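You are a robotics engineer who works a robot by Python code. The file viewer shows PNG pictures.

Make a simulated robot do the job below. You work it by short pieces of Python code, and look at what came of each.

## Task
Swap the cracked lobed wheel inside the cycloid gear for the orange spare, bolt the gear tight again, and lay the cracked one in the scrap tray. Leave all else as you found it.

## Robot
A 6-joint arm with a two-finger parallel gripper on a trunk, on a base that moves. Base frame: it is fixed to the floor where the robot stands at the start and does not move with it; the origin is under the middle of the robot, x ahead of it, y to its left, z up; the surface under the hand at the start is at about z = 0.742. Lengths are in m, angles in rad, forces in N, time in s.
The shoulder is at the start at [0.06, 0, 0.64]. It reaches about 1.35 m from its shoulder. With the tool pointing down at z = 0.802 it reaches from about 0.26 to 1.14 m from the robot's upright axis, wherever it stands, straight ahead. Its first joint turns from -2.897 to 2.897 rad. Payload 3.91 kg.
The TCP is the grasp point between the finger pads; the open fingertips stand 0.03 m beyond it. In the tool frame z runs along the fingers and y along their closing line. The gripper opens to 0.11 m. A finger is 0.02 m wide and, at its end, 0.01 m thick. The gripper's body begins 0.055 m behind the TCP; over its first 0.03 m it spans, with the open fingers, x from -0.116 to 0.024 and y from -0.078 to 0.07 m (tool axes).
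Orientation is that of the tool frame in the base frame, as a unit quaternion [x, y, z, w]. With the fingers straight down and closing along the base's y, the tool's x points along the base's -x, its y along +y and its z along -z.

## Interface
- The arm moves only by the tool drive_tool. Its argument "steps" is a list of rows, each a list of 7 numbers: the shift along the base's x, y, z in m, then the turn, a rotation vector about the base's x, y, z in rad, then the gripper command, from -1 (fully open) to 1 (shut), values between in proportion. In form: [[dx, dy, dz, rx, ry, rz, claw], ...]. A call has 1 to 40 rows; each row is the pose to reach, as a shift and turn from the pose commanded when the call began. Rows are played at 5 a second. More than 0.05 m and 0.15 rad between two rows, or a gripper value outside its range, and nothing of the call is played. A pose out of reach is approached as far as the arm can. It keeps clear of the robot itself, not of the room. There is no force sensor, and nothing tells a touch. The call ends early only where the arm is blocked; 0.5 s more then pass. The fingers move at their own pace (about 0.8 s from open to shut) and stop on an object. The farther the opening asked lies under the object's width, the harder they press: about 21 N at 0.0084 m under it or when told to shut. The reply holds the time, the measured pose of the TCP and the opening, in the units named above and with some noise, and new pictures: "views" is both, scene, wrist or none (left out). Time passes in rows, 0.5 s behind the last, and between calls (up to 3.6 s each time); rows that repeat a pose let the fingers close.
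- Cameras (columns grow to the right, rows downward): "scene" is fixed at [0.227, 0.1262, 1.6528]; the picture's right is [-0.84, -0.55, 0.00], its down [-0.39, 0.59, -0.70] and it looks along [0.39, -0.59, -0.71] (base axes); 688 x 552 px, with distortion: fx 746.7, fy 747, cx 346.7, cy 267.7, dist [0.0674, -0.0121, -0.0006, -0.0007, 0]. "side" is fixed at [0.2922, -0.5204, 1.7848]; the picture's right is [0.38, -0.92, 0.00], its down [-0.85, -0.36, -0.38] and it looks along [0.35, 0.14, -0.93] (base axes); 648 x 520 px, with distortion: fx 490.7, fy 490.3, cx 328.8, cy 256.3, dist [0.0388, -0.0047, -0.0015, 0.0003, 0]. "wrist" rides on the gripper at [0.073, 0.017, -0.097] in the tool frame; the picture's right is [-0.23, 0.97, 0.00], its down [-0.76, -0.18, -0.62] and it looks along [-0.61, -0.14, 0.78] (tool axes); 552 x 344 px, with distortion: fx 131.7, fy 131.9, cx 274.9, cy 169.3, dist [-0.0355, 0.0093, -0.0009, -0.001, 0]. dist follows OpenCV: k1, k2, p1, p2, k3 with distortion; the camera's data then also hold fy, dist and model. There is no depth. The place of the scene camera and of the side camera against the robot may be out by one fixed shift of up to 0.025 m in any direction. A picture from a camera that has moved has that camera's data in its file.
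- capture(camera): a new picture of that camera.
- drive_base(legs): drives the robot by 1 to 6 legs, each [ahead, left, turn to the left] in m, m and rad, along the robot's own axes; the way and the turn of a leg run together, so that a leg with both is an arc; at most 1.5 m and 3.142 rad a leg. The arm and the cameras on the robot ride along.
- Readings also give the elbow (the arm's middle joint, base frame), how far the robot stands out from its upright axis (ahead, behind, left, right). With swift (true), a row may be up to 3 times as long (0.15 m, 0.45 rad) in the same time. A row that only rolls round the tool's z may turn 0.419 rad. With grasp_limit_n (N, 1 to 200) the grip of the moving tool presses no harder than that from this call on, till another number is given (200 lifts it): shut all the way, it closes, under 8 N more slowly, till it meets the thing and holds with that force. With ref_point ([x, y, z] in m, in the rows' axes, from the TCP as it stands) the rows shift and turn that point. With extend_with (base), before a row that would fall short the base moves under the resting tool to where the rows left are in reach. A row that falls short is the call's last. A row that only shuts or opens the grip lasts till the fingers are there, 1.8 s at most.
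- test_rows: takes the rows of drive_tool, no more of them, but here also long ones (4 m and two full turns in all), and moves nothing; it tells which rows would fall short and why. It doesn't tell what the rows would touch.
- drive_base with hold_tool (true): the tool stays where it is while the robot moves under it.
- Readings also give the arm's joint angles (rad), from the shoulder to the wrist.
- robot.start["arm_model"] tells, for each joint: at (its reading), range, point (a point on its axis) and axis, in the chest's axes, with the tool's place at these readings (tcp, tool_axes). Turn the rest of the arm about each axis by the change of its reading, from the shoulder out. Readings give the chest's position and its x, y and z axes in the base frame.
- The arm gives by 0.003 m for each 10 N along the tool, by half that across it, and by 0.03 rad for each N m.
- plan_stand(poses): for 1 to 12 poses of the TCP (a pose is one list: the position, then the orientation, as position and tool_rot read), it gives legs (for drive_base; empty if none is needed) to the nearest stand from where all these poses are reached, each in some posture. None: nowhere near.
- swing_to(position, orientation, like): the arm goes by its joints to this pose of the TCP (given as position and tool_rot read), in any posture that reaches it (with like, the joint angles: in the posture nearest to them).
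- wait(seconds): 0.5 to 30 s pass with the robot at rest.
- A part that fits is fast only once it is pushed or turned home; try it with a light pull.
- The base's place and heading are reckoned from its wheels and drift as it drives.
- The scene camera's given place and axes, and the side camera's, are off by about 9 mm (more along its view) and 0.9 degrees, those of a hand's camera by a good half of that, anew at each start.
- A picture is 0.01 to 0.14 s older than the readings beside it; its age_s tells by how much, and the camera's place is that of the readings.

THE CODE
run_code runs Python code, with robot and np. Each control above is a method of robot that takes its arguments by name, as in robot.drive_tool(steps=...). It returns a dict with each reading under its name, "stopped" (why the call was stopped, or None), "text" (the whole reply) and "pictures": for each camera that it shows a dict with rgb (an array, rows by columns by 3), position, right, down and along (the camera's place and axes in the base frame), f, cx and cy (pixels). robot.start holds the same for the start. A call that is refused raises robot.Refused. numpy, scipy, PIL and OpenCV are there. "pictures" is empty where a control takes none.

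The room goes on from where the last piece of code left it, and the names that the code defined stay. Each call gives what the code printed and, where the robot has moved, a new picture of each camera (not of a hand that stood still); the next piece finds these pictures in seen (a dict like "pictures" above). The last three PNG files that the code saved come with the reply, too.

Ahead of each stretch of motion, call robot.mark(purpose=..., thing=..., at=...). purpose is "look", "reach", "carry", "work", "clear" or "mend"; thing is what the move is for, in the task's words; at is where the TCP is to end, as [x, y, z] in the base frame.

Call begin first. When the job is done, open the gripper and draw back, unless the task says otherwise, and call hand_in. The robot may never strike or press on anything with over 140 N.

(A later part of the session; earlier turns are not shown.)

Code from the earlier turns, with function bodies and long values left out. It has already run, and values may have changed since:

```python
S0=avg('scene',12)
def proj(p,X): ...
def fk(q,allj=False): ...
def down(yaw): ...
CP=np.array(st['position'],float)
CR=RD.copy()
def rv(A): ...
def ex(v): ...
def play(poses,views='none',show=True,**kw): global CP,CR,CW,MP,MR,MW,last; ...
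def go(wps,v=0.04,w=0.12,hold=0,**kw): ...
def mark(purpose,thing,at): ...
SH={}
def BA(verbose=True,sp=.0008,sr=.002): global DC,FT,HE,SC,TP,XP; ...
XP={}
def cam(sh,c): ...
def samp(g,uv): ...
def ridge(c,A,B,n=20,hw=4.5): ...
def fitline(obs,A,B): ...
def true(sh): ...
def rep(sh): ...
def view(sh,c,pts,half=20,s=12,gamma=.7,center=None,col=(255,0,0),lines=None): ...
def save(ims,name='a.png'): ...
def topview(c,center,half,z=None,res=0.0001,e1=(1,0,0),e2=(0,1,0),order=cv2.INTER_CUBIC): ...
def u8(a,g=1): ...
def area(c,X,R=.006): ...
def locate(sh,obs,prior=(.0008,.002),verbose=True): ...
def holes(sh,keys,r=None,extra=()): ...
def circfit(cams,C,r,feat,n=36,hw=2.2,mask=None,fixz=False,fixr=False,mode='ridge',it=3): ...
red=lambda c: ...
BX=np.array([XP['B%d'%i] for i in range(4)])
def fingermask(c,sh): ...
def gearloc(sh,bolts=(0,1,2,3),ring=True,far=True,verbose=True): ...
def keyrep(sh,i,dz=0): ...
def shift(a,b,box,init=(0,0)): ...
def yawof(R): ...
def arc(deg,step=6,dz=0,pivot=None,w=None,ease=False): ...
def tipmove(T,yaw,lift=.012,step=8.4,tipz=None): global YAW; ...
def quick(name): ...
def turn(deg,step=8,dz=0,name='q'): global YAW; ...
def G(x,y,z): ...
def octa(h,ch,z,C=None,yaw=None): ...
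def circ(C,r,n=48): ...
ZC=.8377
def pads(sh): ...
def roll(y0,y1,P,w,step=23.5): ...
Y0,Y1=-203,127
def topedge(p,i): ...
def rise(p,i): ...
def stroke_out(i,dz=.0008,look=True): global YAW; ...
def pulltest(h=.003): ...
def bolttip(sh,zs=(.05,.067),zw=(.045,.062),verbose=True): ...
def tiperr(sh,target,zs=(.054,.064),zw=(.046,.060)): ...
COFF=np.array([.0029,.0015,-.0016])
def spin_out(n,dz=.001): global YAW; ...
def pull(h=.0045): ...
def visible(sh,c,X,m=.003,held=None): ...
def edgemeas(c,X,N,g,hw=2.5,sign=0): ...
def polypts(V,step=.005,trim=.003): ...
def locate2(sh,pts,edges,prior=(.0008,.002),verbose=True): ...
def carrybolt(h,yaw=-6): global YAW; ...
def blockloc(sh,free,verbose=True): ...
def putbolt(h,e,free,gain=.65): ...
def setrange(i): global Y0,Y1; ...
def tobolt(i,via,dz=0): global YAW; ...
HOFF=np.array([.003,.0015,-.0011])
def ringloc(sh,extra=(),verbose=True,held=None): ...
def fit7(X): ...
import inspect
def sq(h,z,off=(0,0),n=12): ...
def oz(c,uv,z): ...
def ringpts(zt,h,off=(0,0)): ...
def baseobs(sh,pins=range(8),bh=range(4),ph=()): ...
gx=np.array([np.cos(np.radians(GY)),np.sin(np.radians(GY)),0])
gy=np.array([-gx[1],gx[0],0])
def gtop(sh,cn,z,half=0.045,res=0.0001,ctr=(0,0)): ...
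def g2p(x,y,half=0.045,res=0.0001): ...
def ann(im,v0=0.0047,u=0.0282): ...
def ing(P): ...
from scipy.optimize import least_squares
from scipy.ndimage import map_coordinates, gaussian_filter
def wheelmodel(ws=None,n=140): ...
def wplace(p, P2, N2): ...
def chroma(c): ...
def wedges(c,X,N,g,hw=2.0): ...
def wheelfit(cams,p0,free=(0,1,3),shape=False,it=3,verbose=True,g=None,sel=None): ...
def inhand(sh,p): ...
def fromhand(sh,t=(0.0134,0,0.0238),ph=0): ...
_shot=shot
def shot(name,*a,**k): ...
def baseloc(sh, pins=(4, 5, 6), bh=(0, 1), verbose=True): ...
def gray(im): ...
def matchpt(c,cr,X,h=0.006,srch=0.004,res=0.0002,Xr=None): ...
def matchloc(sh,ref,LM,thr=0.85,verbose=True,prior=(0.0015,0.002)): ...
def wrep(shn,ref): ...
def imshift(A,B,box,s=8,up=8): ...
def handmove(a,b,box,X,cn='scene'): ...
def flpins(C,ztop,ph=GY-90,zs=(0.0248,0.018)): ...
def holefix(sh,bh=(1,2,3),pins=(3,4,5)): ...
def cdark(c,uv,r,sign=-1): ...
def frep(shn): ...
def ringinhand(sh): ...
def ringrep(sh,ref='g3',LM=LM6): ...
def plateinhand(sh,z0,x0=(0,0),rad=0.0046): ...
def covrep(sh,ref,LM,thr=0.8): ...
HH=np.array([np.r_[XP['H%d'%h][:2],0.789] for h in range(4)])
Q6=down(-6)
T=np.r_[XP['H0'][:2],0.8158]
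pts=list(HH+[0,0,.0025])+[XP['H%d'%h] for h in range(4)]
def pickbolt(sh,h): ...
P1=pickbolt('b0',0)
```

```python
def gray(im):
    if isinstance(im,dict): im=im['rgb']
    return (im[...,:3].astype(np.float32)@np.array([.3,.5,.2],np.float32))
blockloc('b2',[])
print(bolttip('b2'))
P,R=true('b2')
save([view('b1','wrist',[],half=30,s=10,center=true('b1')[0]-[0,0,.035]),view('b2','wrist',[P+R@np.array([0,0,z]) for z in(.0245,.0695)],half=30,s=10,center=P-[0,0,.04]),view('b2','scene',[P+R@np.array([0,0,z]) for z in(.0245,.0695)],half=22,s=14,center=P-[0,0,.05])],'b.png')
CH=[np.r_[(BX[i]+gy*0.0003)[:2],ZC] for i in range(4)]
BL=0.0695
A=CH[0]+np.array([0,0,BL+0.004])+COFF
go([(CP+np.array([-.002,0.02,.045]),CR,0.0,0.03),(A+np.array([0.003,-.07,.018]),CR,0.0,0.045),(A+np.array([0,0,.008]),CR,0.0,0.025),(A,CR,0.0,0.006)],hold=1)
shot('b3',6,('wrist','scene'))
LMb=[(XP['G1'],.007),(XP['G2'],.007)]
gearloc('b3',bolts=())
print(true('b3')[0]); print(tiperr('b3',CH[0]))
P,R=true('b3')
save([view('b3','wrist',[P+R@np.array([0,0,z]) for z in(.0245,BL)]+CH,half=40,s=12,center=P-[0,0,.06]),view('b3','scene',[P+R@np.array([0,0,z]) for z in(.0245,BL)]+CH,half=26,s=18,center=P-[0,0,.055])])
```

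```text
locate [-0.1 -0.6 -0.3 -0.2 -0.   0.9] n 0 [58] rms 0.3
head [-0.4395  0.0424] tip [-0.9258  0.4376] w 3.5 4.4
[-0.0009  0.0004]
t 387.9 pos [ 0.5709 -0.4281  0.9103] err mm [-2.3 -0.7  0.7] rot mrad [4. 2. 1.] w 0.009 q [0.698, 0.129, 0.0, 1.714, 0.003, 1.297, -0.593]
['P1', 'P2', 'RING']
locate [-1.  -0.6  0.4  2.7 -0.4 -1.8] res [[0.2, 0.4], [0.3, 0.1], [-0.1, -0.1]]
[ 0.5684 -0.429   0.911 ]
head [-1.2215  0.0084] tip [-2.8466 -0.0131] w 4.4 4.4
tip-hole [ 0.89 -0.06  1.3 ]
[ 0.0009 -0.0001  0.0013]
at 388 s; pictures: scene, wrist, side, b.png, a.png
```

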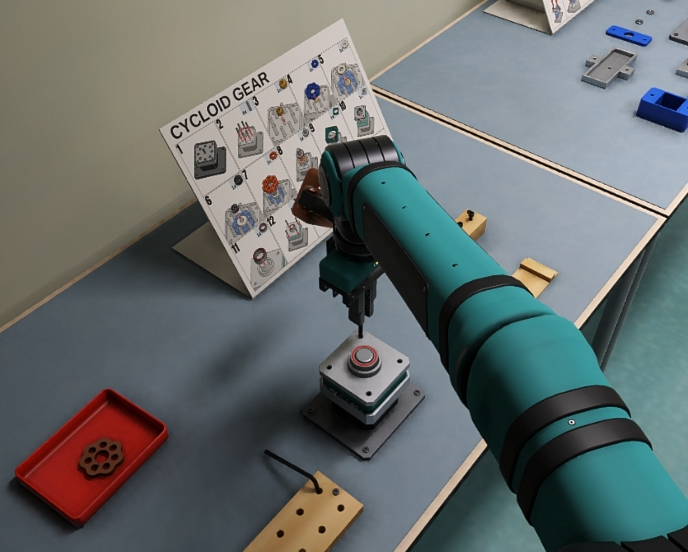

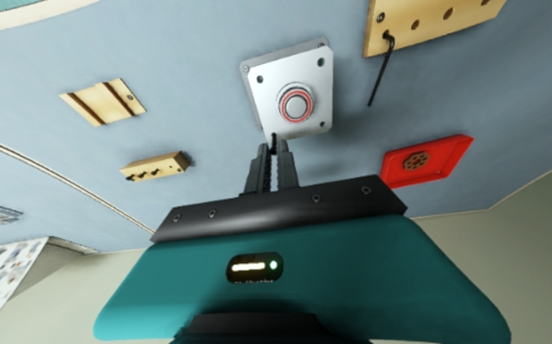

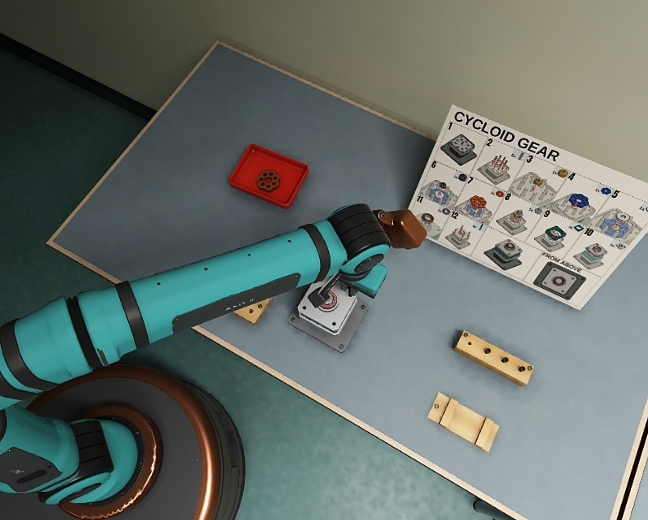

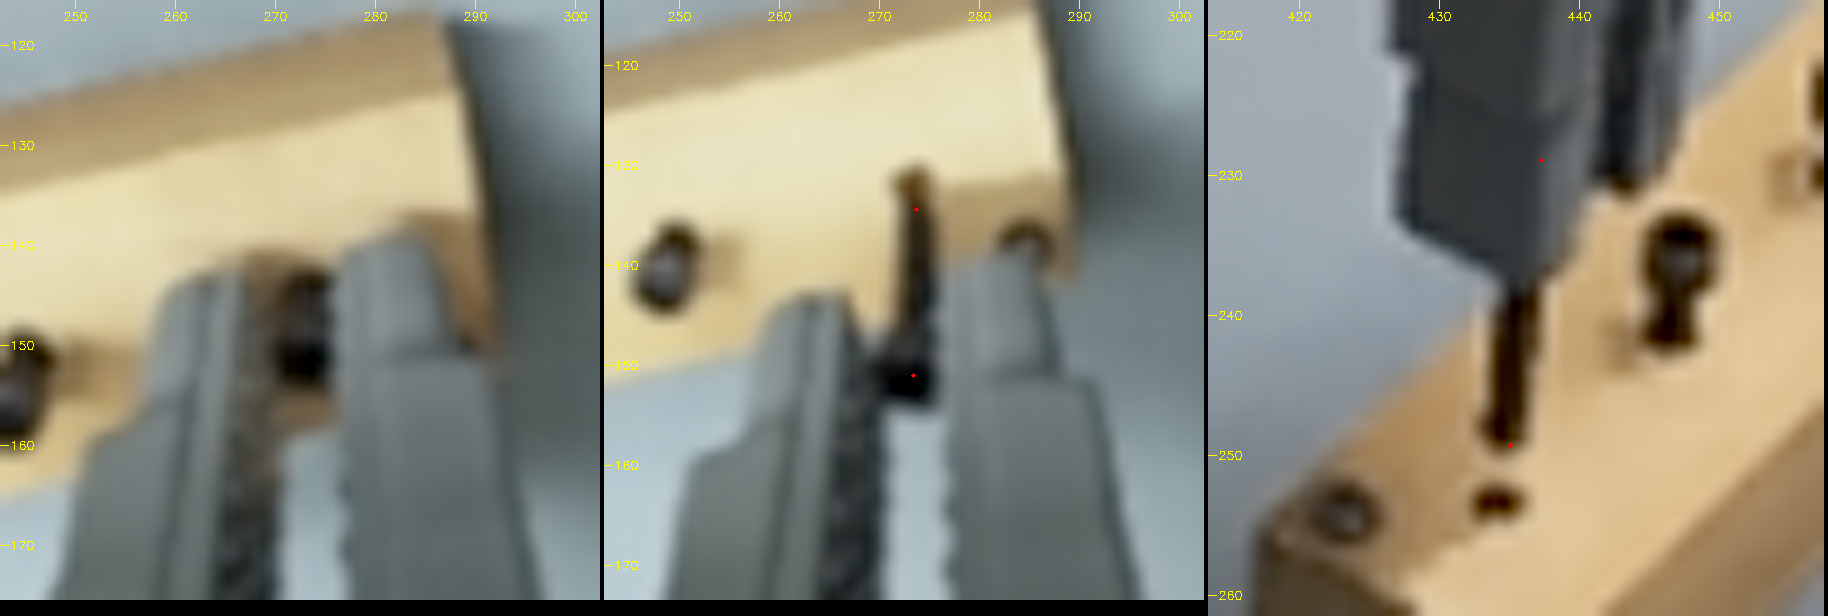

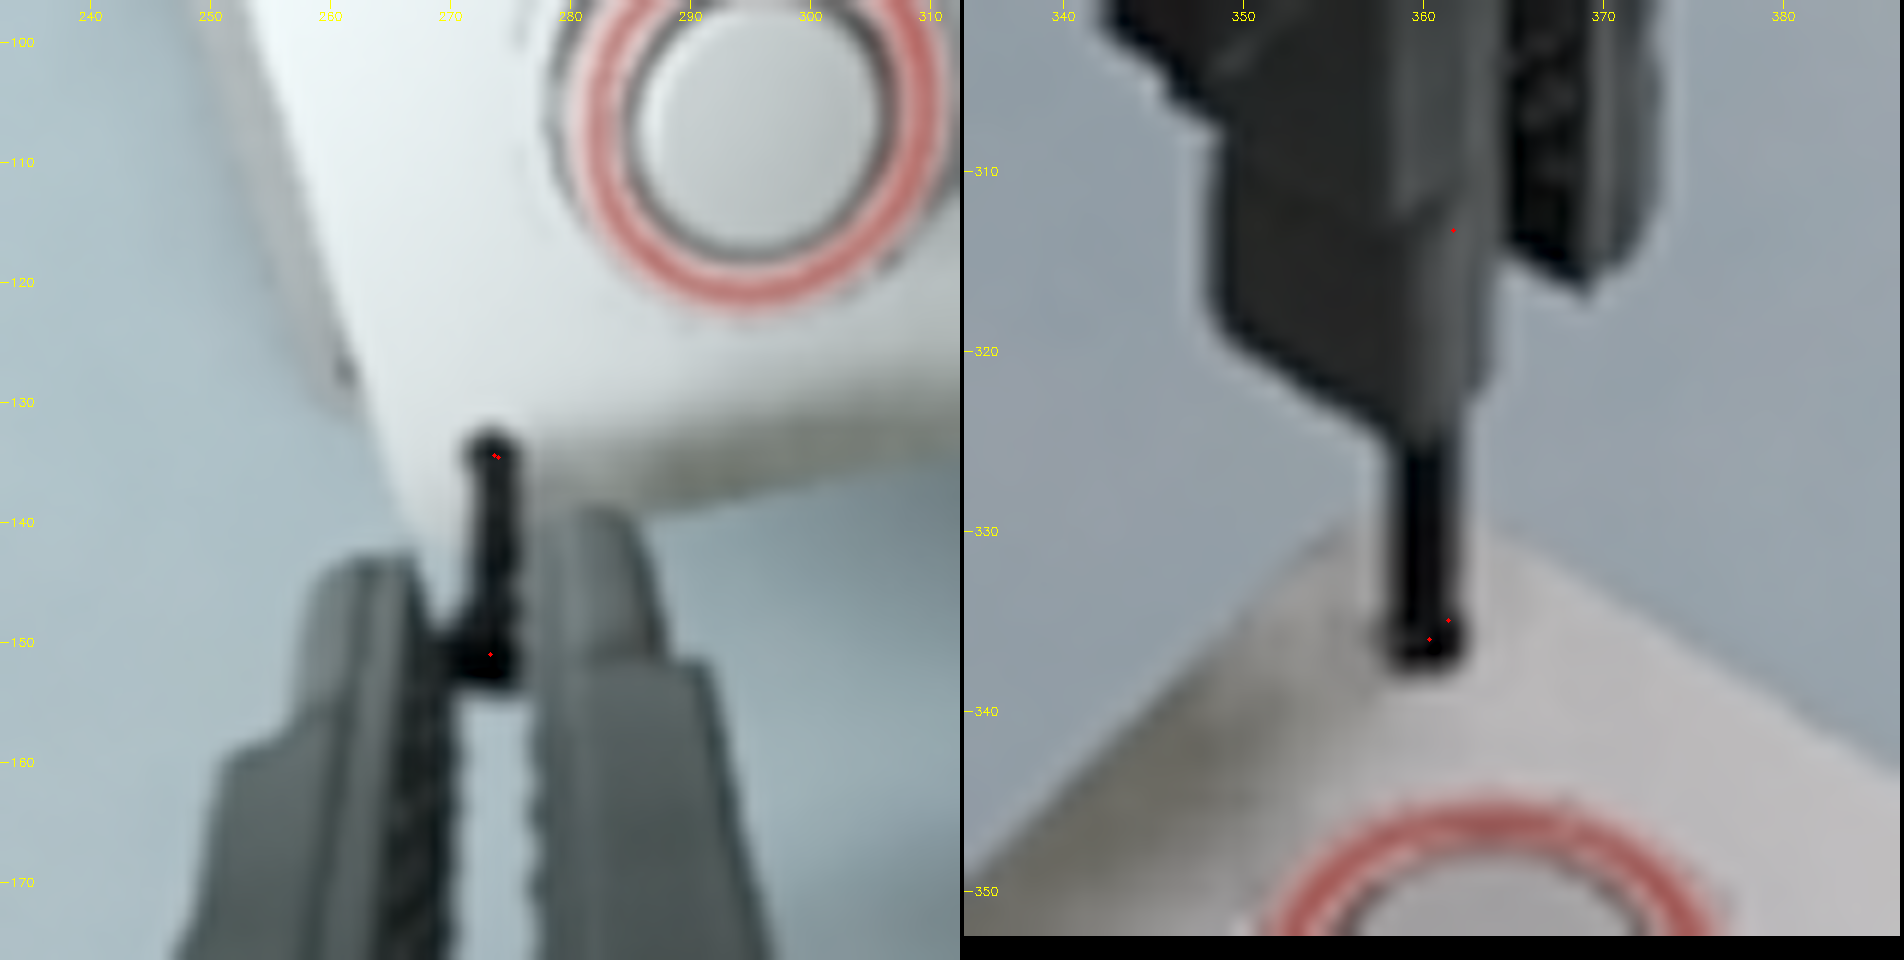

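```python
CHM=[np.r_[(BX[i]+gx*0.00005+gy*0.0005)[:2],ZC] for i in range(4)]
def redch(c):
    a=c['rgb'].astype(float); return a[...,0]-0.5*(a[...,1]+a[...,2])
def redring(c,C,r=0.01525):
    g=redch(c); a=np.linspace(0,2*np.pi,36,endpoint=False); U=np.c_[np.cos(a),np.sin(a),0*a]; s=np.arange(-.003,.00301,.0001)
    C=np.array(C,float)
    for it in range(3):
        Xs=C+U[:,None,:]*(r+s)[None,:,None]; uv=np.reshape(proj(c,Xs.reshape(-1,3)),(36,len(s),2))
        V=map_coordinates(g,[uv[...,1],uv[...,0]],order=3); mx=V.max(1); w_=np.clip(V-0.5*mx[:,None],0,None); o=(w_@s)/np.maximum(w_.sum(1),1e-9)
        ok=mx>0.4*np.percentile(mx,80)
        sol=least_squares(lambda v:(U[:,:2]@v[:2]+v[2]-o)[ok],np.zeros(3),loss='soft_l1',f_scale=1e-4,x_scale=1e-3).x
        C[:2]+=sol[:2]
    return C,sol[2],ok.sum()
for cn in ['scene','side']:
    C,dr,n=redring(cam('b0',cn),XP['RING']); print(cn,np.round(ing(C)*1e3,2),round(dr*1e3,2),n)
C,dr,n=redring(S0 if 'position' in S0 and False else dict(SC,rgb=S0['rgb']),XP['RING']); print('start',np.round(ing(C)*1e3,2),round(dr*1e3,2),n)
RINGC=redring(cam('b0','scene'),XP['RING'])[0]-(C-XP['RING']); print(np.round(ing(RINGC)*1e3,2))
def covloc(sh,free,heads=(),verbose=True,far=True):
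    TP.pop(sh,None)
    for it in range(3):
        c=cam(sh,'wrist'); obs=[]
        for i in free:
            X=CHM[i]; d=np.linalg.norm(X-c['position']); uv=np.ravel(proj(c,X))
            obs.append((X,cdark(c,uv,0.0048*c['f']/d),0.2))
        for X in heads:
            d=np.linalg.norm(X-c['position']); uv=np.ravel(proj(c,X))
            obs.append((X,cdark(c,uv,0.0065*c['f']/d),0.3))
        C,dr,n=redring(c,RINGC)
        if n>14: obs.append((RINGC,np.ravel(proj(c,C)),0.12))
        TP.pop(sh,None); locate(sh,obs,prior=(0.001,0.002),verbose=verbose and it==2)
covloc('b3',(1,2,3)); print(true('b3')[0], (SH['b3']['CP']-true('b3')[0])*1e3); print(tiperr('b3',CH[0]))
P,R=true('b3')
print(np.ravel(proj(cam('b3','wrist'),CHM[0])),np.ravel(proj(cam('b3','scene'),CHM[0])))
for cn in ['wrist','scene']:
    print(ridge(cam('b3',cn),P+R@np.array([0,0,.046 if cn=='wrist' else .052]),P+R@np.array([0,0,.061]),6,3.6))
```

```text
scene [  0.67   0.81 855.6 ] 0.01 36
side [  0.67   0.87 855.6 ] -0.09 36
start [  0.05   0.09 855.6 ] -0.02 36
[  0.61   0.72 855.6 ]
locate [-0.4  0.3  0.9  1.1  0.6 -0.9] res [[0.0, -0.2], [0.3, 0.1], [0.1, -0.2], [-0.2, 0.1]]
[ 0.569  -0.4282  0.9115] [ 4.188   0.7604 -1.8842]
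head [-0.6436  0.0337] tip [-1.4271  0.3724] w 4.4 4.4
tip-hole [-0.01  1.25  1.78]
[-0.      0.0013  0.0018]
[273.5402 134.4039] [360.2195 336.1053]
(array([[273.9913, 142.2301],
       [273.9947, 141.1412],
       [273.9767, 140.0832],
       [274.0353, 139.0564],
       [274.0666, 138.0578],
       [274.0162, 137.0851]]), np.float64(4.415750154926052))
(array([[360.0822, 326.7194],
       [360.0804, 327.5785],
       [360.059 , 328.4354],
       [360.0335, 329.2902],
       [360.0225, 330.1429],
       [360.0265, 330.9936]]), np.float64(4.465854678564116))
at 388 s; pictures: none, as the robot has not moved
```

```python
BL=0.0685
def tipdirect(sh,i,zs=(0.052,0.060),zw=(0.046,0.058)):
    P,R=true(sh); rows=[];rhs=[]
    for cn,zz,rad in [('wrist',zw,3.6),('scene',zs,4)]:
        c=cam(sh,cn); uv,w_=ridge(c,P+R@np.array([0,0,zz[0]]),P+R@np.array([0,0,zz[1]]),6,rad)
        m=uv.mean(0); zm=P[2]-np.mean(zz)
        X=np.r_[CH[i][:2],zm]; u0=np.ravel(proj(c,X)); t=np.ravel(proj(c,X+[0,0,.001]))-u0; t/=np.linalg.norm(t); n=np.array([t[1],-t[0]])
        rows.append([(np.ravel(proj(c,X+e*1e-3))-u0)@n for e in(gx,gy)]); rhs.append((m-u0)@n)
    e=np.linalg.solve(np.array(rows),np.array(rhs))
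    hand=(ing(P+R@np.array([0,0,.027]))-ing(CH[i]))[:2]*1e3
    print(sh,'shank-hole (gear xy)',np.round(e,2),'hand-hole',np.round(hand,2),'tip above cover',round((P[2]-BL-ZC)*1e3,1),'cmd-true',np.round((SH[sh]['CP']-P)*1e3,1))
    return e*1e-3
e=tipdirect('b3',0)
P1=CP-0.7*(gx*e[0]+gy*e[1])+np.array([0,0,-.0035])
go([(P1,CR,0.0)],v=0.002)
shot('b4',6,('wrist','scene')); covloc('b4',(1,2,3)); e=tipdirect('b4',0)
```

```text
b3 shank-hole (gear xy) [-0.22  0.99] hand-hole [-1.44  0.7 ] tip above cover 5.3 cmd-true [ 4.2  0.8 -1.9]
t 388.6 pos [ 0.5704 -0.4281  0.907 ] err mm [-2.8  0.   0.9] rot mrad [2. 2. 1.] w 0.009 q [0.7, 0.133, 0.0, 1.717, 0.003, 1.29, -0.595]
locate [-1.2 -0.6  0.6  1.   0.9 -0.5] res [[0.1, -0.2], [0.3, 0.0], [0.1, -0.3], [-0.3, 0.1]]
b4 shank-hole (gear xy) [ 0.12 -0.16] hand-hole [-0.9  -0.52] tip above cover 1.7 cmd-true [ 3.9  1.3 -1.8]
at 389 s; pictures: scene, wrist, side
```

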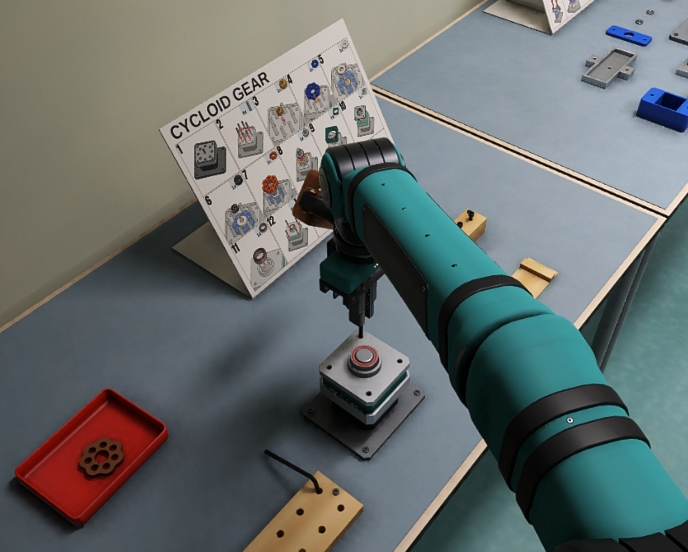

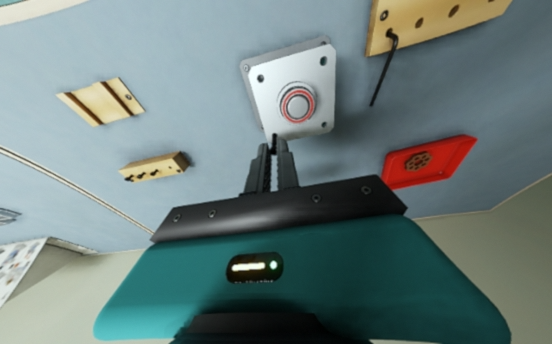

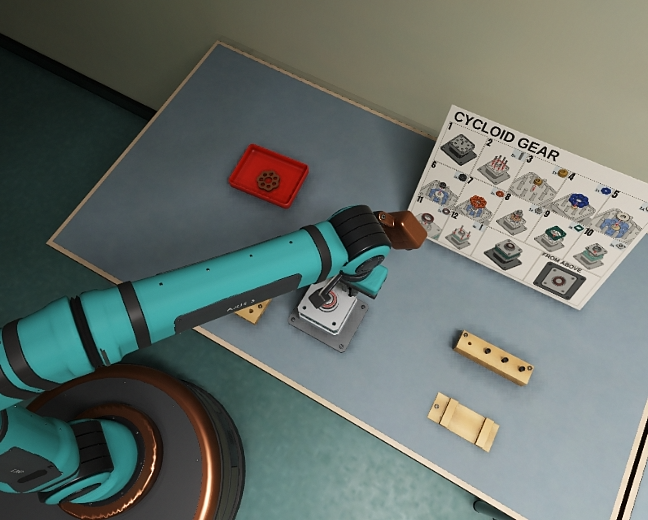

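```python
def headshift(a,b): return imshift(cam(a,'wrist')['rgb'],cam(b,'wrist')['rgb'],(269,146,279,158),s=3)
go([(CP+np.array([0,0,-.006]),CR,0.0)],v=0.003)
shot('b5',4,('wrist','scene')); covloc('b5',(1,2,3),verbose=False); P,R=true('b5')
print('cmd-true',np.round((CP-P)*1e3,1),headshift('b4','b5'))
hs=headshift('b4','b5')[0]
if np.abs(hs).max()<0.4 and (CP-P)[2]>-0.003:
    P1=CP+gx*0.0005+gy*0.0002; P1[2]+=0.8712-P[2]
    go([(P1+np.array([0,0,.005]),CR,0.0,0.008),(P1,CR,0.0,0.003)])
    shot('b6',5,('wrist','scene')); covloc('b6',(1,2,3),verbose=False); P,R=true('b6')
    print(np.round(ing(P)*1e3-ing(BX[0])*1e3,2),P[2],'cmd-true',np.round((CP-P)*1e3,1),headshift('b4','b6'))
    save([view('b6','wrist',[P+R@np.array([0,0,z]) for z in(.0245,)]+CH,half=30,s=14,center=P-[0,0,.03]),view('b6','scene',CH,half=22,s=19,center=P-[0,0,.03])])
```

```text
t 389.5 pos [ 0.5712 -0.4287  0.9007] err mm [-2.  -0.6  0.6] rot mrad [4. 2. 1.] w 0.009 q [0.7, 0.136, 0.0, 1.724, 0.003, 1.279, -0.597]
cmd-true [ 4.   1.7 -2.4] (array([0., 0.]), 0.999)
t 390.8 pos [ 0.572  -0.4286  0.8721] err mm [-1.8 -0.6  3.3] rot mrad [4. 4. 1.] w 0.009 q [0.698, 0.148, 0.0, 1.765, 0.002, 1.229, -0.595]
[-0.28 -0.26 32.36] 0.872802094053501 cmd-true [ 3.8  1.5 -4. ] (array([-0.125,  0.625]), 0.875)
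at 391 s; pictures: scene, wrist, side, a.png
```

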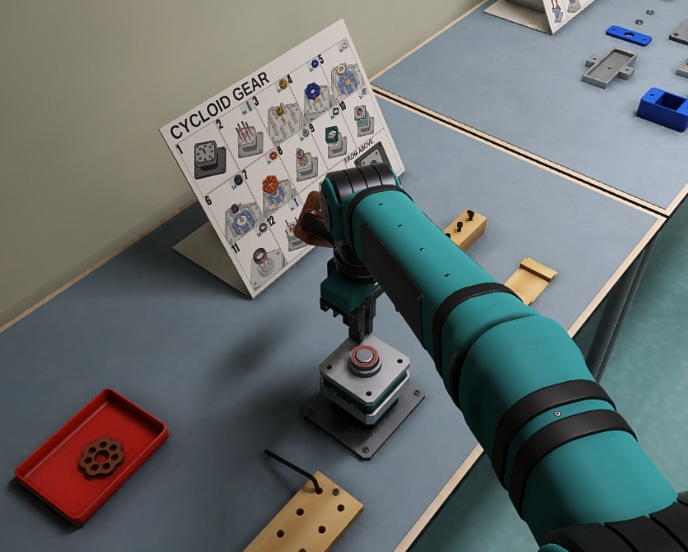

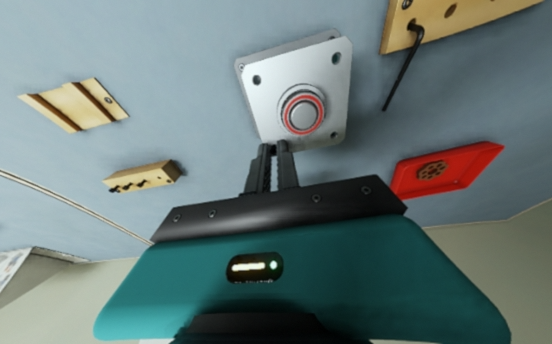

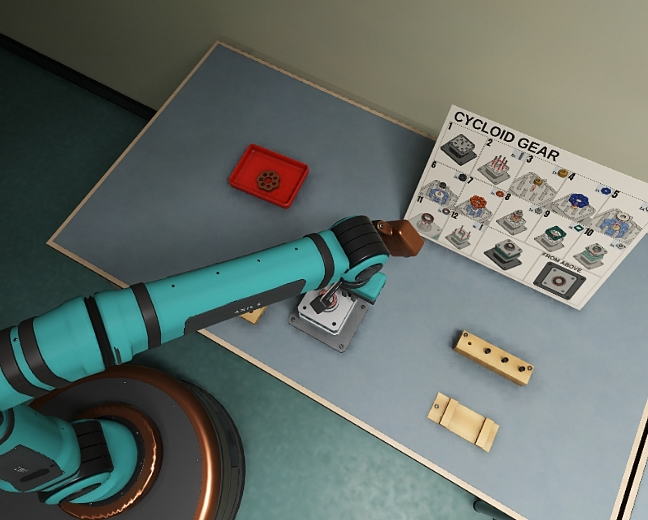

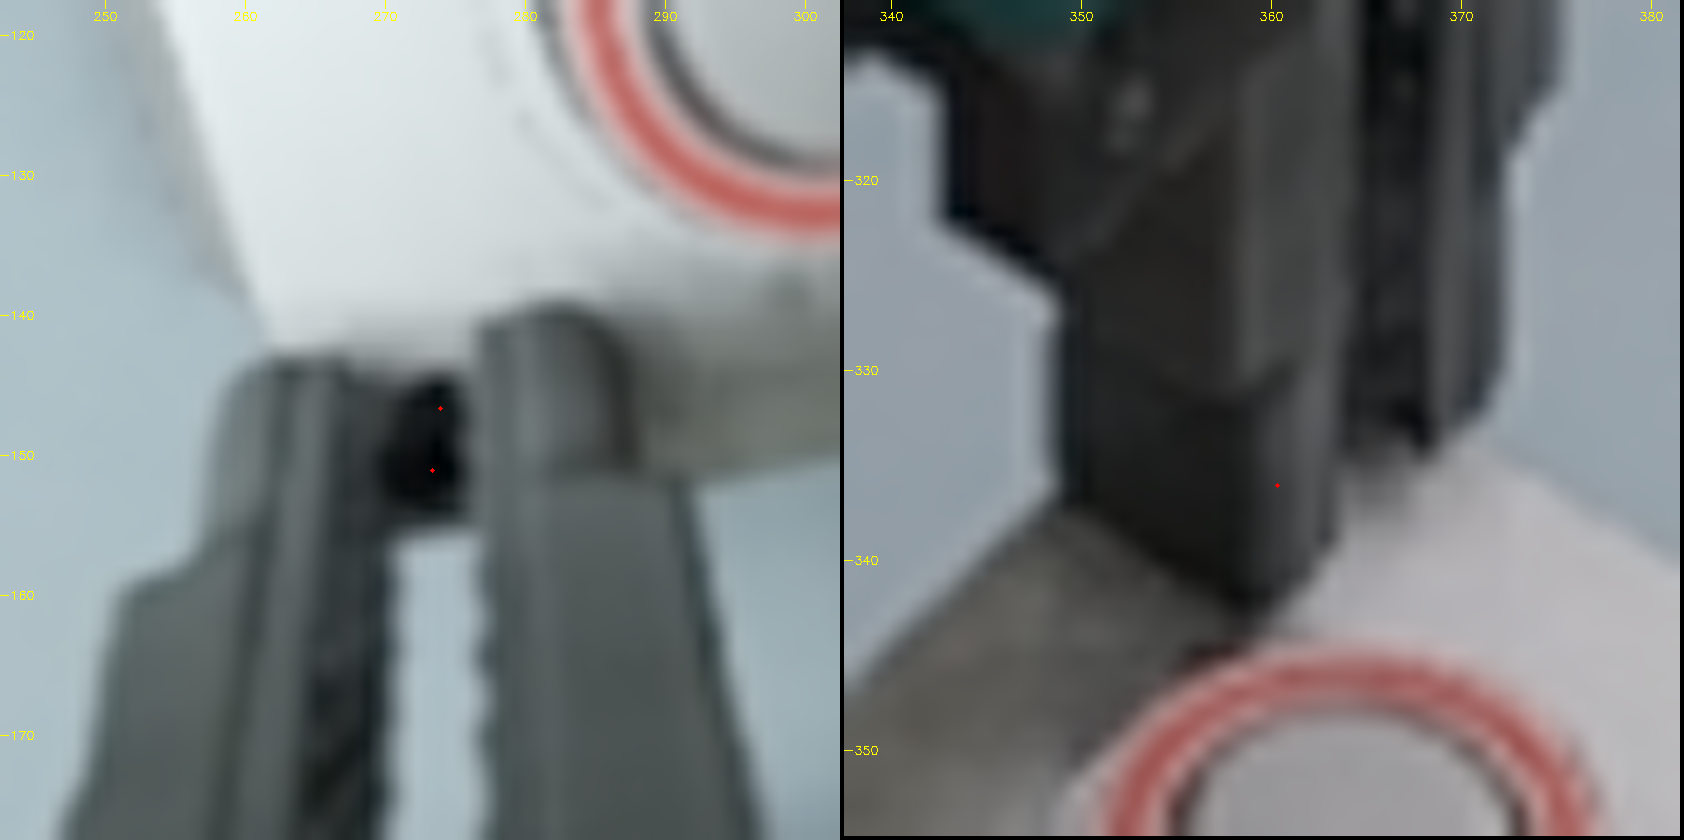

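```python
setrange(0); print(Y0,Y1)
mark('work','bolts',np.r_[BX[0][:2],0.8693])
def rollz(y0,y1,Pa,Pb,w,step=23.5):
    n=int(np.ceil(abs(y1-y0)/step)); return [(Pa+(Pb-Pa)*k/n,down(y0+(y1-y0)*k/n),w) for k in range(1,n+1)]
Pc=CP.copy()
try:
    play(rollz(-6,Y0,Pc,Pc+[0,0,-.0006],0.0))
except Exception as ex_: 
    print('refused',ex_)
    play(rollz(-6,Y0,Pc,Pc,0.0))
YAW=Y0
shot('b7',3,('wrist',)); print(headshift('b6','b7'),np.round((CP-MP)*1e3,1))
Pc=CP.copy()
play([(Pc+[0,0,.001],CR,0.0),(Pc+[0,0,.001],CR,0.014)]+rollz(Y0,-57,Pc+[0,0,.001],Pc+[0,0,.001],0.014))
YAW=-57
shot('b8',5,('wrist','scene'))
print('rise',rise(SH['b8']['scene'],0))
save([view('b8','scene',[BX[0]+[0,0,.0025]],half=14,s=25,center=BX[0]),view('b8','wrist',[BX[0]+[0,0,.0025]],half=25,s=14,center=BX[0])])
```

```text
Traceback (most recent call last):
  File "code142", line 1, in <module>
    setrange(0); print(Y0,Y1)
    ~~~~~~~~^^^
  File "code67", line 22, in setrange
    q1=ik(np.r_[BX[i][:2],.87],down(0),[.7,.1,0,1.8,0,1.2,-.7])[0]; Y0=-np.degrees(q1+2.93); Y1=-np.degrees(q1-2.92); print('range',Y0,Y1)
       ~~^^^^^^^^^^^^^^^^^^^^^^^^^^^^^^^^^^^^^^^^^^^^^^^^^^^^^^
  File "code7", line 21, in ik
    s=least_squares(f,np.array(q0)[idx]); q=np.zeros(7);q[idx]=s.x; return q
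  File "code7", line 20, in f
    q=np.zeros(7);q[idx]=x;p,r=fk(q); return np.r_[p-P,0.3*Rot.from_matrix(r@Q.T).as_rotvec()]
                                             ~~~~~^^^^^^^^^^^^^^^^^^^^^^^^^^^^^^^^^^^^^^^^^^^^
ValueError: all the input arrays must have same number of dimensions, but the array at index 0 has 2 dimension(s) and the array at index 1 has 1 dimension(s)
at 391 s; pictures: none, as the robot has not moved
```

```python
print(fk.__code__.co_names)
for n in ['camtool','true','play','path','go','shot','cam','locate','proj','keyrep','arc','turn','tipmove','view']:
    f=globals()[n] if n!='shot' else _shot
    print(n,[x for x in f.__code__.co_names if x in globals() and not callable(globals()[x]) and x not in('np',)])
am=robot.start['arm_model']; print(type(am)); print(am if len(str(am))<2500 else str(am)[:2500])
print(SH['b6']['q'])
```

```text
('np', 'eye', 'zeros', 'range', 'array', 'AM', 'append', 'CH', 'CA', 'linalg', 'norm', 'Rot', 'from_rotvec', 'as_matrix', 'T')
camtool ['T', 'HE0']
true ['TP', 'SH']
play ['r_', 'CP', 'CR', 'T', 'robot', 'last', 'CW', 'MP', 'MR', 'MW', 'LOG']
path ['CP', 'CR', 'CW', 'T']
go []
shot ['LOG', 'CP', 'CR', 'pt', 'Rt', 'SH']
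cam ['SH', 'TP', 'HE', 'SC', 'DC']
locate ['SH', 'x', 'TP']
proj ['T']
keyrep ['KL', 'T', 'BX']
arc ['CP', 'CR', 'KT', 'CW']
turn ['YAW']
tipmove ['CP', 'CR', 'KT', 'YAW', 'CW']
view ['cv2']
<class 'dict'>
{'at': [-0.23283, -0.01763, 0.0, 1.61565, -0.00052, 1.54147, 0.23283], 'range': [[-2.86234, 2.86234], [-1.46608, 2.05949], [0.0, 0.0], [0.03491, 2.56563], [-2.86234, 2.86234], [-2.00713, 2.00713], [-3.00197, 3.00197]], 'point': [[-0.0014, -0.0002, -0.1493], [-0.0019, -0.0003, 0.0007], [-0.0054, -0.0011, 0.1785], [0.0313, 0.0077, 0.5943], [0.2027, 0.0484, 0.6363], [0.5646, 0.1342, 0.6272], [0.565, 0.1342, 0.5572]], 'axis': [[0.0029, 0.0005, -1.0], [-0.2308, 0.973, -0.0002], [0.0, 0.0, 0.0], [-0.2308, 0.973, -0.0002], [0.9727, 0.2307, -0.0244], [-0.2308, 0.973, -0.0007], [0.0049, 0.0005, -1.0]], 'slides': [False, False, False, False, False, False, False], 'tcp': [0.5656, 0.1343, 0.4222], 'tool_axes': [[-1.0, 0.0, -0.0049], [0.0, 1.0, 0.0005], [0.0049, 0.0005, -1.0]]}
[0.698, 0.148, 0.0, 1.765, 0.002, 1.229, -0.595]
at 391 s; pictures: none, as the robot has not moved
```

```python
print([k for k in robot.start.keys()])
CHT=[np.array(x) for x in CH]
ck=[k for k in robot.start.keys() if 'chest' in k]; print({k:robot.start[k] for k in ck})
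def tipdirect(sh,i,zs=(0.052,0.060),zw=(0.046,0.058)):
    P,R=true(sh); rows=[];rhs=[]
    for cn,zz,rad in [('wrist',zw,3.6),('scene',zs,4)]:
        c=cam(sh,cn); uv,w_=ridge(c,P+R@np.array([0,0,zz[0]]),P+R@np.array([0,0,zz[1]]),6,rad)
        m=uv.mean(0); zm=P[2]-np.mean(zz)
        X=np.r_[CHT[i][:2],zm]; u0=np.ravel(proj(c,X)); t=np.ravel(proj(c,X+[0,0,.001]))-u0; t/=np.linalg.norm(t); n=np.array([t[1],-t[0]])
        rows.append([(np.ravel(proj(c,X+e*1e-3))-u0)@n for e in(gx,gy)]); rhs.append((m-u0)@n)
    e=np.linalg.solve(np.array(rows),np.array(rhs))
    hand=(ing(P+R@np.array([0,0,.027]))-ing(CHT[i]))[:2]*1e3
    print(sh,'shank-hole (gear xy)',np.round(e,2),'hand-hole',np.round(hand,2),'tip above cover',round((P[2]-BL-ZC)*1e3,1),'cmd-true',np.round((SH[sh]['CP']-P)*1e3,1),'w',round(float(w_),1))
    return e*1e-3
```

```text
['stopped', 'text', 't', 'position', 'tool_rot', 'gripper_width', 'joint angles', 'elbow', 'robot x, y, heading', 'stands out', 'chest position', 'chest axes', 'pictures', 'arm_model']
{'chest position': [0.062, -0.0002, 0.639], 'chest axes': [[1.0, 0.0, -0.0029], [0.0, 1.0, -0.0005], [0.0029, 0.0005, 1.0]]}
at 391 s; pictures: none, as the robot has not moved
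```

```python
CH=np.array(robot.start['chest position'])
setrange(0)
assert -210<Y0<-200 and 122<Y1<133
mark('work','bolts',np.r_[BX[0][:2],0.8693])
def rollz(y0,y1,Pa,Pb,w,step=23.5):
    n=int(np.ceil(abs(y1-y0)/step)); return [(Pa+(Pb-Pa)*k/n,down(y0+(y1-y0)*k/n),w) for k in range(1,n+1)]
Pc=CP.copy()
try:
    play(rollz(-6,Y0,Pc,Pc+[0,0,-.0006],0.0))
except robot.Refused as ex_: 
    print('refused',ex_)
    play(rollz(-6,Y0,Pc,Pc,0.0))
YAW=Y0
shot('b7',3,('wrist',)); print(headshift('b6','b7'),np.round((CP-MP)*1e3,1))
Pc=CP.copy()
play([(Pc+[0,0,.001],CR,0.0),(Pc+[0,0,.001],CR,0.014)]+rollz(Y0,-57,Pc+[0,0,.001],Pc+[0,0,.001],0.014))
YAW=-57
shot('b8',5,('wrist','scene'))
print('rise',rise(cam('b8','scene'),0))
save([view('b8','scene',[BX[0]+[0,0,.0025]],half=14,s=25,center=BX[0]),view('b8','wrist',[BX[0]+[0,0,.0025]],half=25,s=14,center=BX[0])])
```

```text
range -207.92259189554716 127.25771825598443
t 393.2 pos [ 0.5698 -0.4277  0.8718] err mm [-4.   0.3  3.6] rot mrad [ 0.  0. -2.] w 0.0089 q [0.698, 0.147, 0.0, 1.766, 0.0, 1.223, 2.93]
(array([ 0.25 , -0.625]), 0.938) [ 4.  -0.3 -3.6]
t 395.9 pos [ 0.572  -0.4292  0.8703] err mm [-1.8 -1.2  1.1] rot mrad [ 4. -2.  3.] w 0.014 q [0.7, 0.148, 0.0, 1.765, 0.003, 1.225, 0.291]
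rise 3.56
at 396 s; pictures: scene, wrist, side, a.png
```

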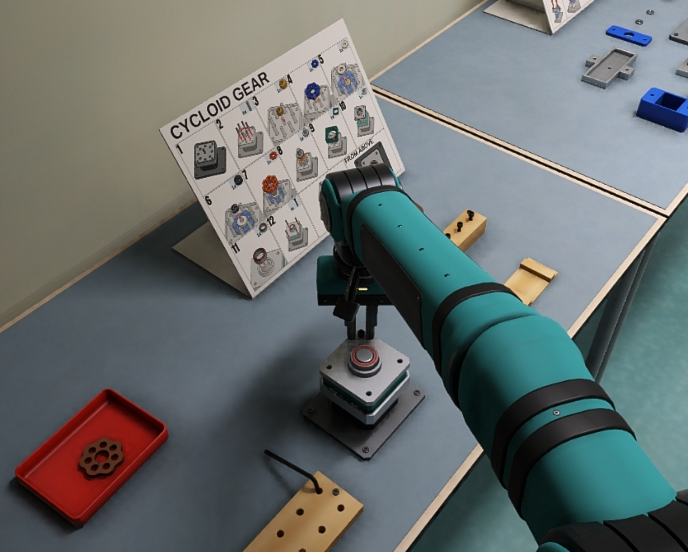

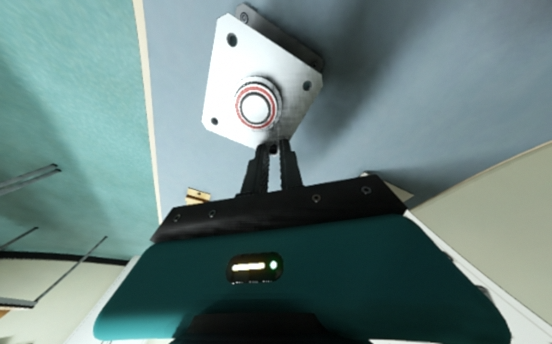

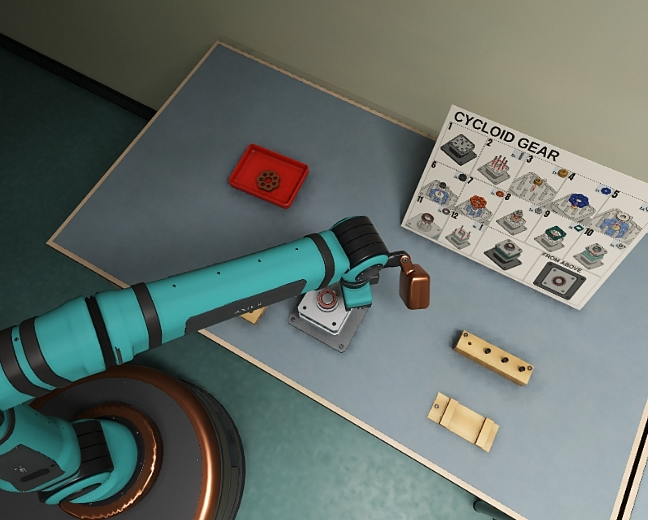

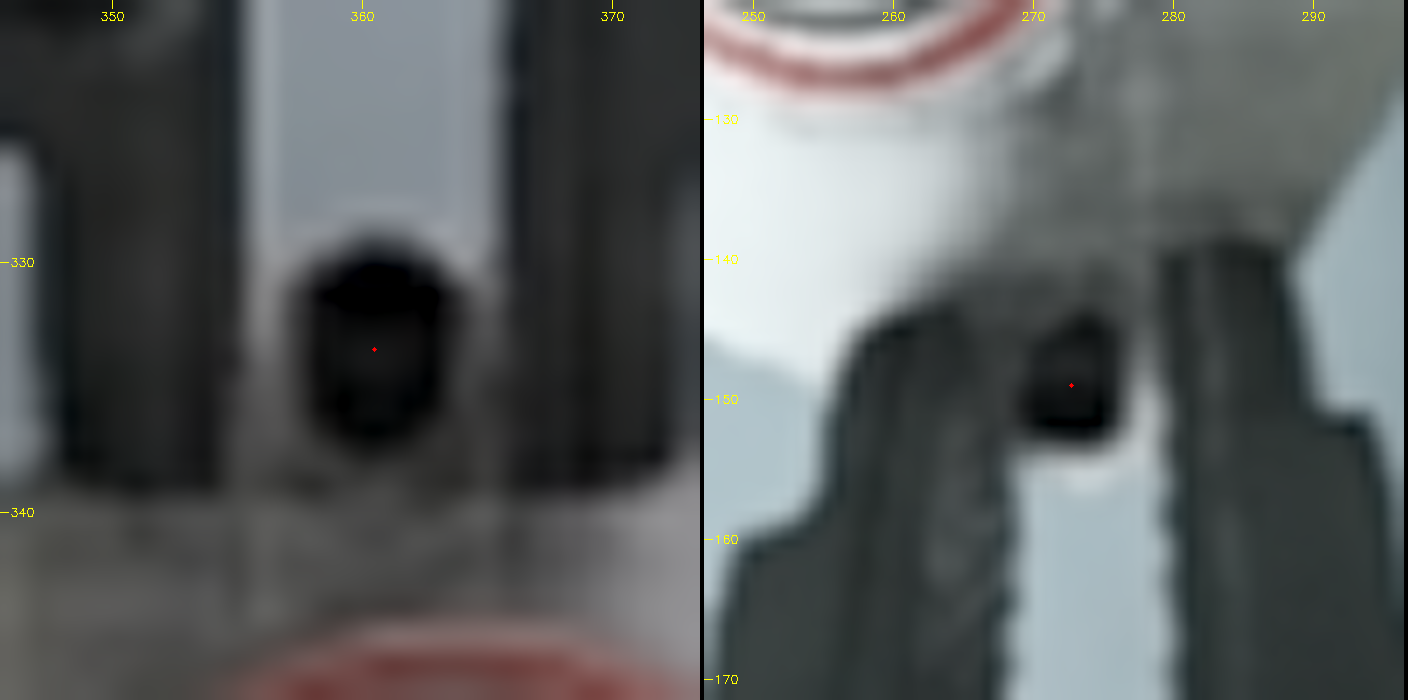

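```python
def strokes(n,zend,pitch=0.00093,stop=-57,press=0.0003):
    """from the open hand at YAW: n clockwise strokes; ends open at yaw stop"""
    global YAW
    for k in range(n):
        Pa=CP.copy(); Pb=CP.copy(); Pb[2]=zend+pitch+press
        rows=(rollz(YAW,Y1,Pa,Pb,0.014) if YAW<Y1-1 else [])+[(Pb,down(Y1),0.0)]
        Pe=Pb.copy(); Pe[2]=zend
        rows+=rollz(Y1,Y0,Pb,Pe,0.0)+[(Pe,down(Y0),0.0)]
        play(rows,show=False); wg=MW; err=np.degrees(rv(MR@CR.T))[2]
        print('stroke w',wg,'yaw lag',round(err,2),'cmd-MP',np.round((CP-MP)*1e3,1))
        YAW=Y0
        rows=[(Pe,down(Y0),0.014)]
        if k==n-1 and stop is not None: rows+=rollz(Y0,stop,Pe,Pe,0.014); YAW=stop
        play(rows,show=False)
ZS=0.8675
strokes(2,ZS)
shot('b9',5,('wrist','scene'))
print('rise',rise(cam('b9','scene'),0))
save([view('b9','scene',[BX[0]+[0,0,.0025]],half=14,s=25,center=BX[0]),view('b9','wrist',[BX[0]+[0,0,.0025]],half=25,s=14,center=BX[0])])
```

```text
stroke w 0.009 yaw lag -0.09 cmd-MP [ 1.9 -0.2 -2.8]
stroke w 0.0088 yaw lag -0.09 cmd-MP [ 2.4  0.8 -0.8]
rise 1.62
at 413 s; pictures: scene, wrist, side, a.png
```

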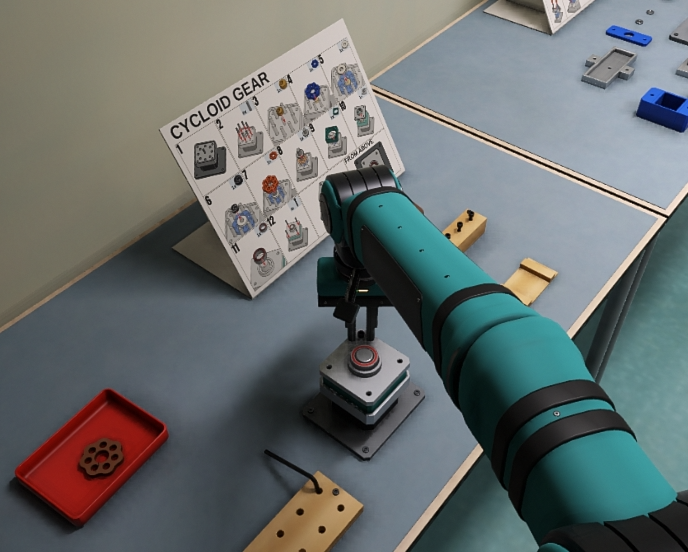

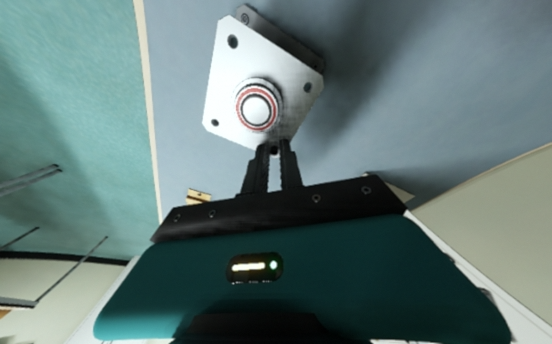

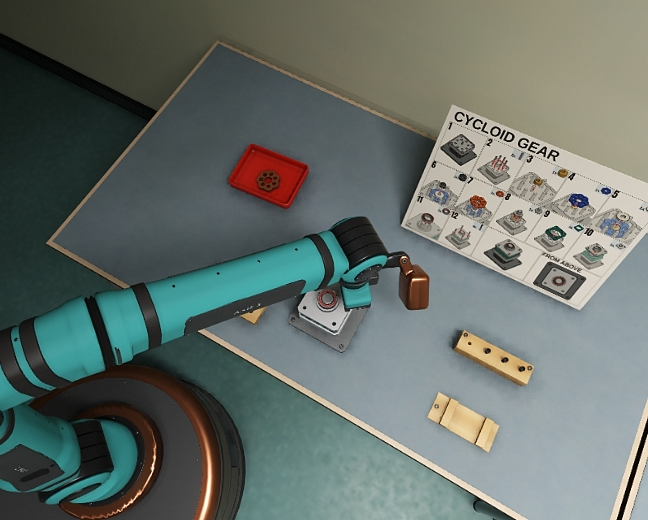

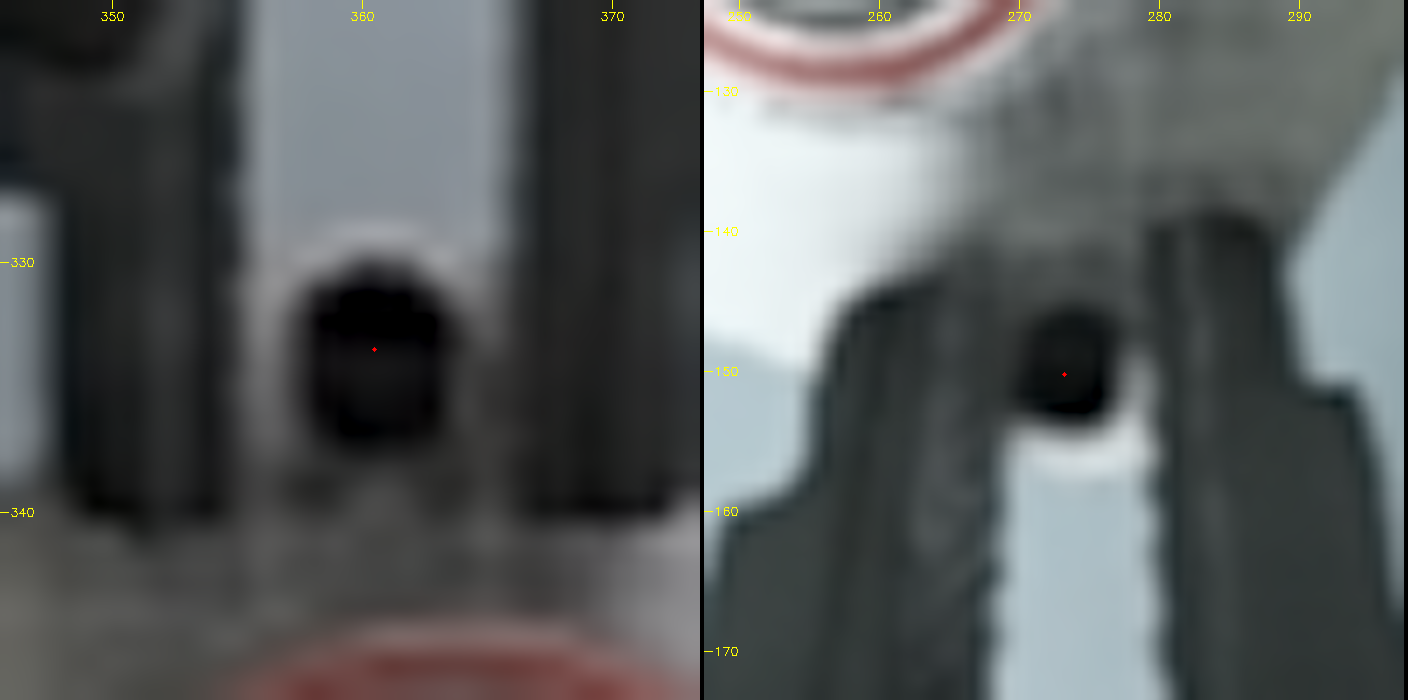

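```python
def laststroke(yend=-57,zend=ZS):
    global YAW
    Pa=CP.copy(); dz=(Y1-yend)/360*0.001; Pb=CP.copy(); Pb[2]=zend+dz+0.0002; Pe=Pb.copy(); Pe[2]=zend
    rows=rollz(YAW,Y1,Pa,Pb,0.014)+[(Pb,down(Y1),0.0)]+rollz(Y1,yend,Pb,Pe,0.0)+[(Pe,down(yend),0.0)]
    play(rows,show=False); print('stroke w',MW,'yaw lag',round(np.degrees(rv(MR@CR.T))[2],2),'cmd-MP',np.round((CP-MP)*1e3,1))
    play([(Pe,down(yend),0.015)],show=False); YAW=yend
strokes(1,ZS,stop=None); laststroke()
shot('b10',5,('wrist','scene'))
print('rise',rise(cam('b10','scene'),0))
save([view('b10','scene',[BX[0]+[0,0,.0025]],half=14,s=25,center=BX[0]),view('b10','wrist',[BX[0]+[0,0,.0025]],half=25,s=14,center=BX[0])])
```

```text
stroke w 0.0087 yaw lag -0.09 cmd-MP [ 2.5  0.7 -1.3]
stroke w 0.0087 yaw lag 0.13 cmd-MP [ 2.4  0.8 -0.8]
rise 0.11
at 426 s; pictures: scene, wrist, side, a.png
```

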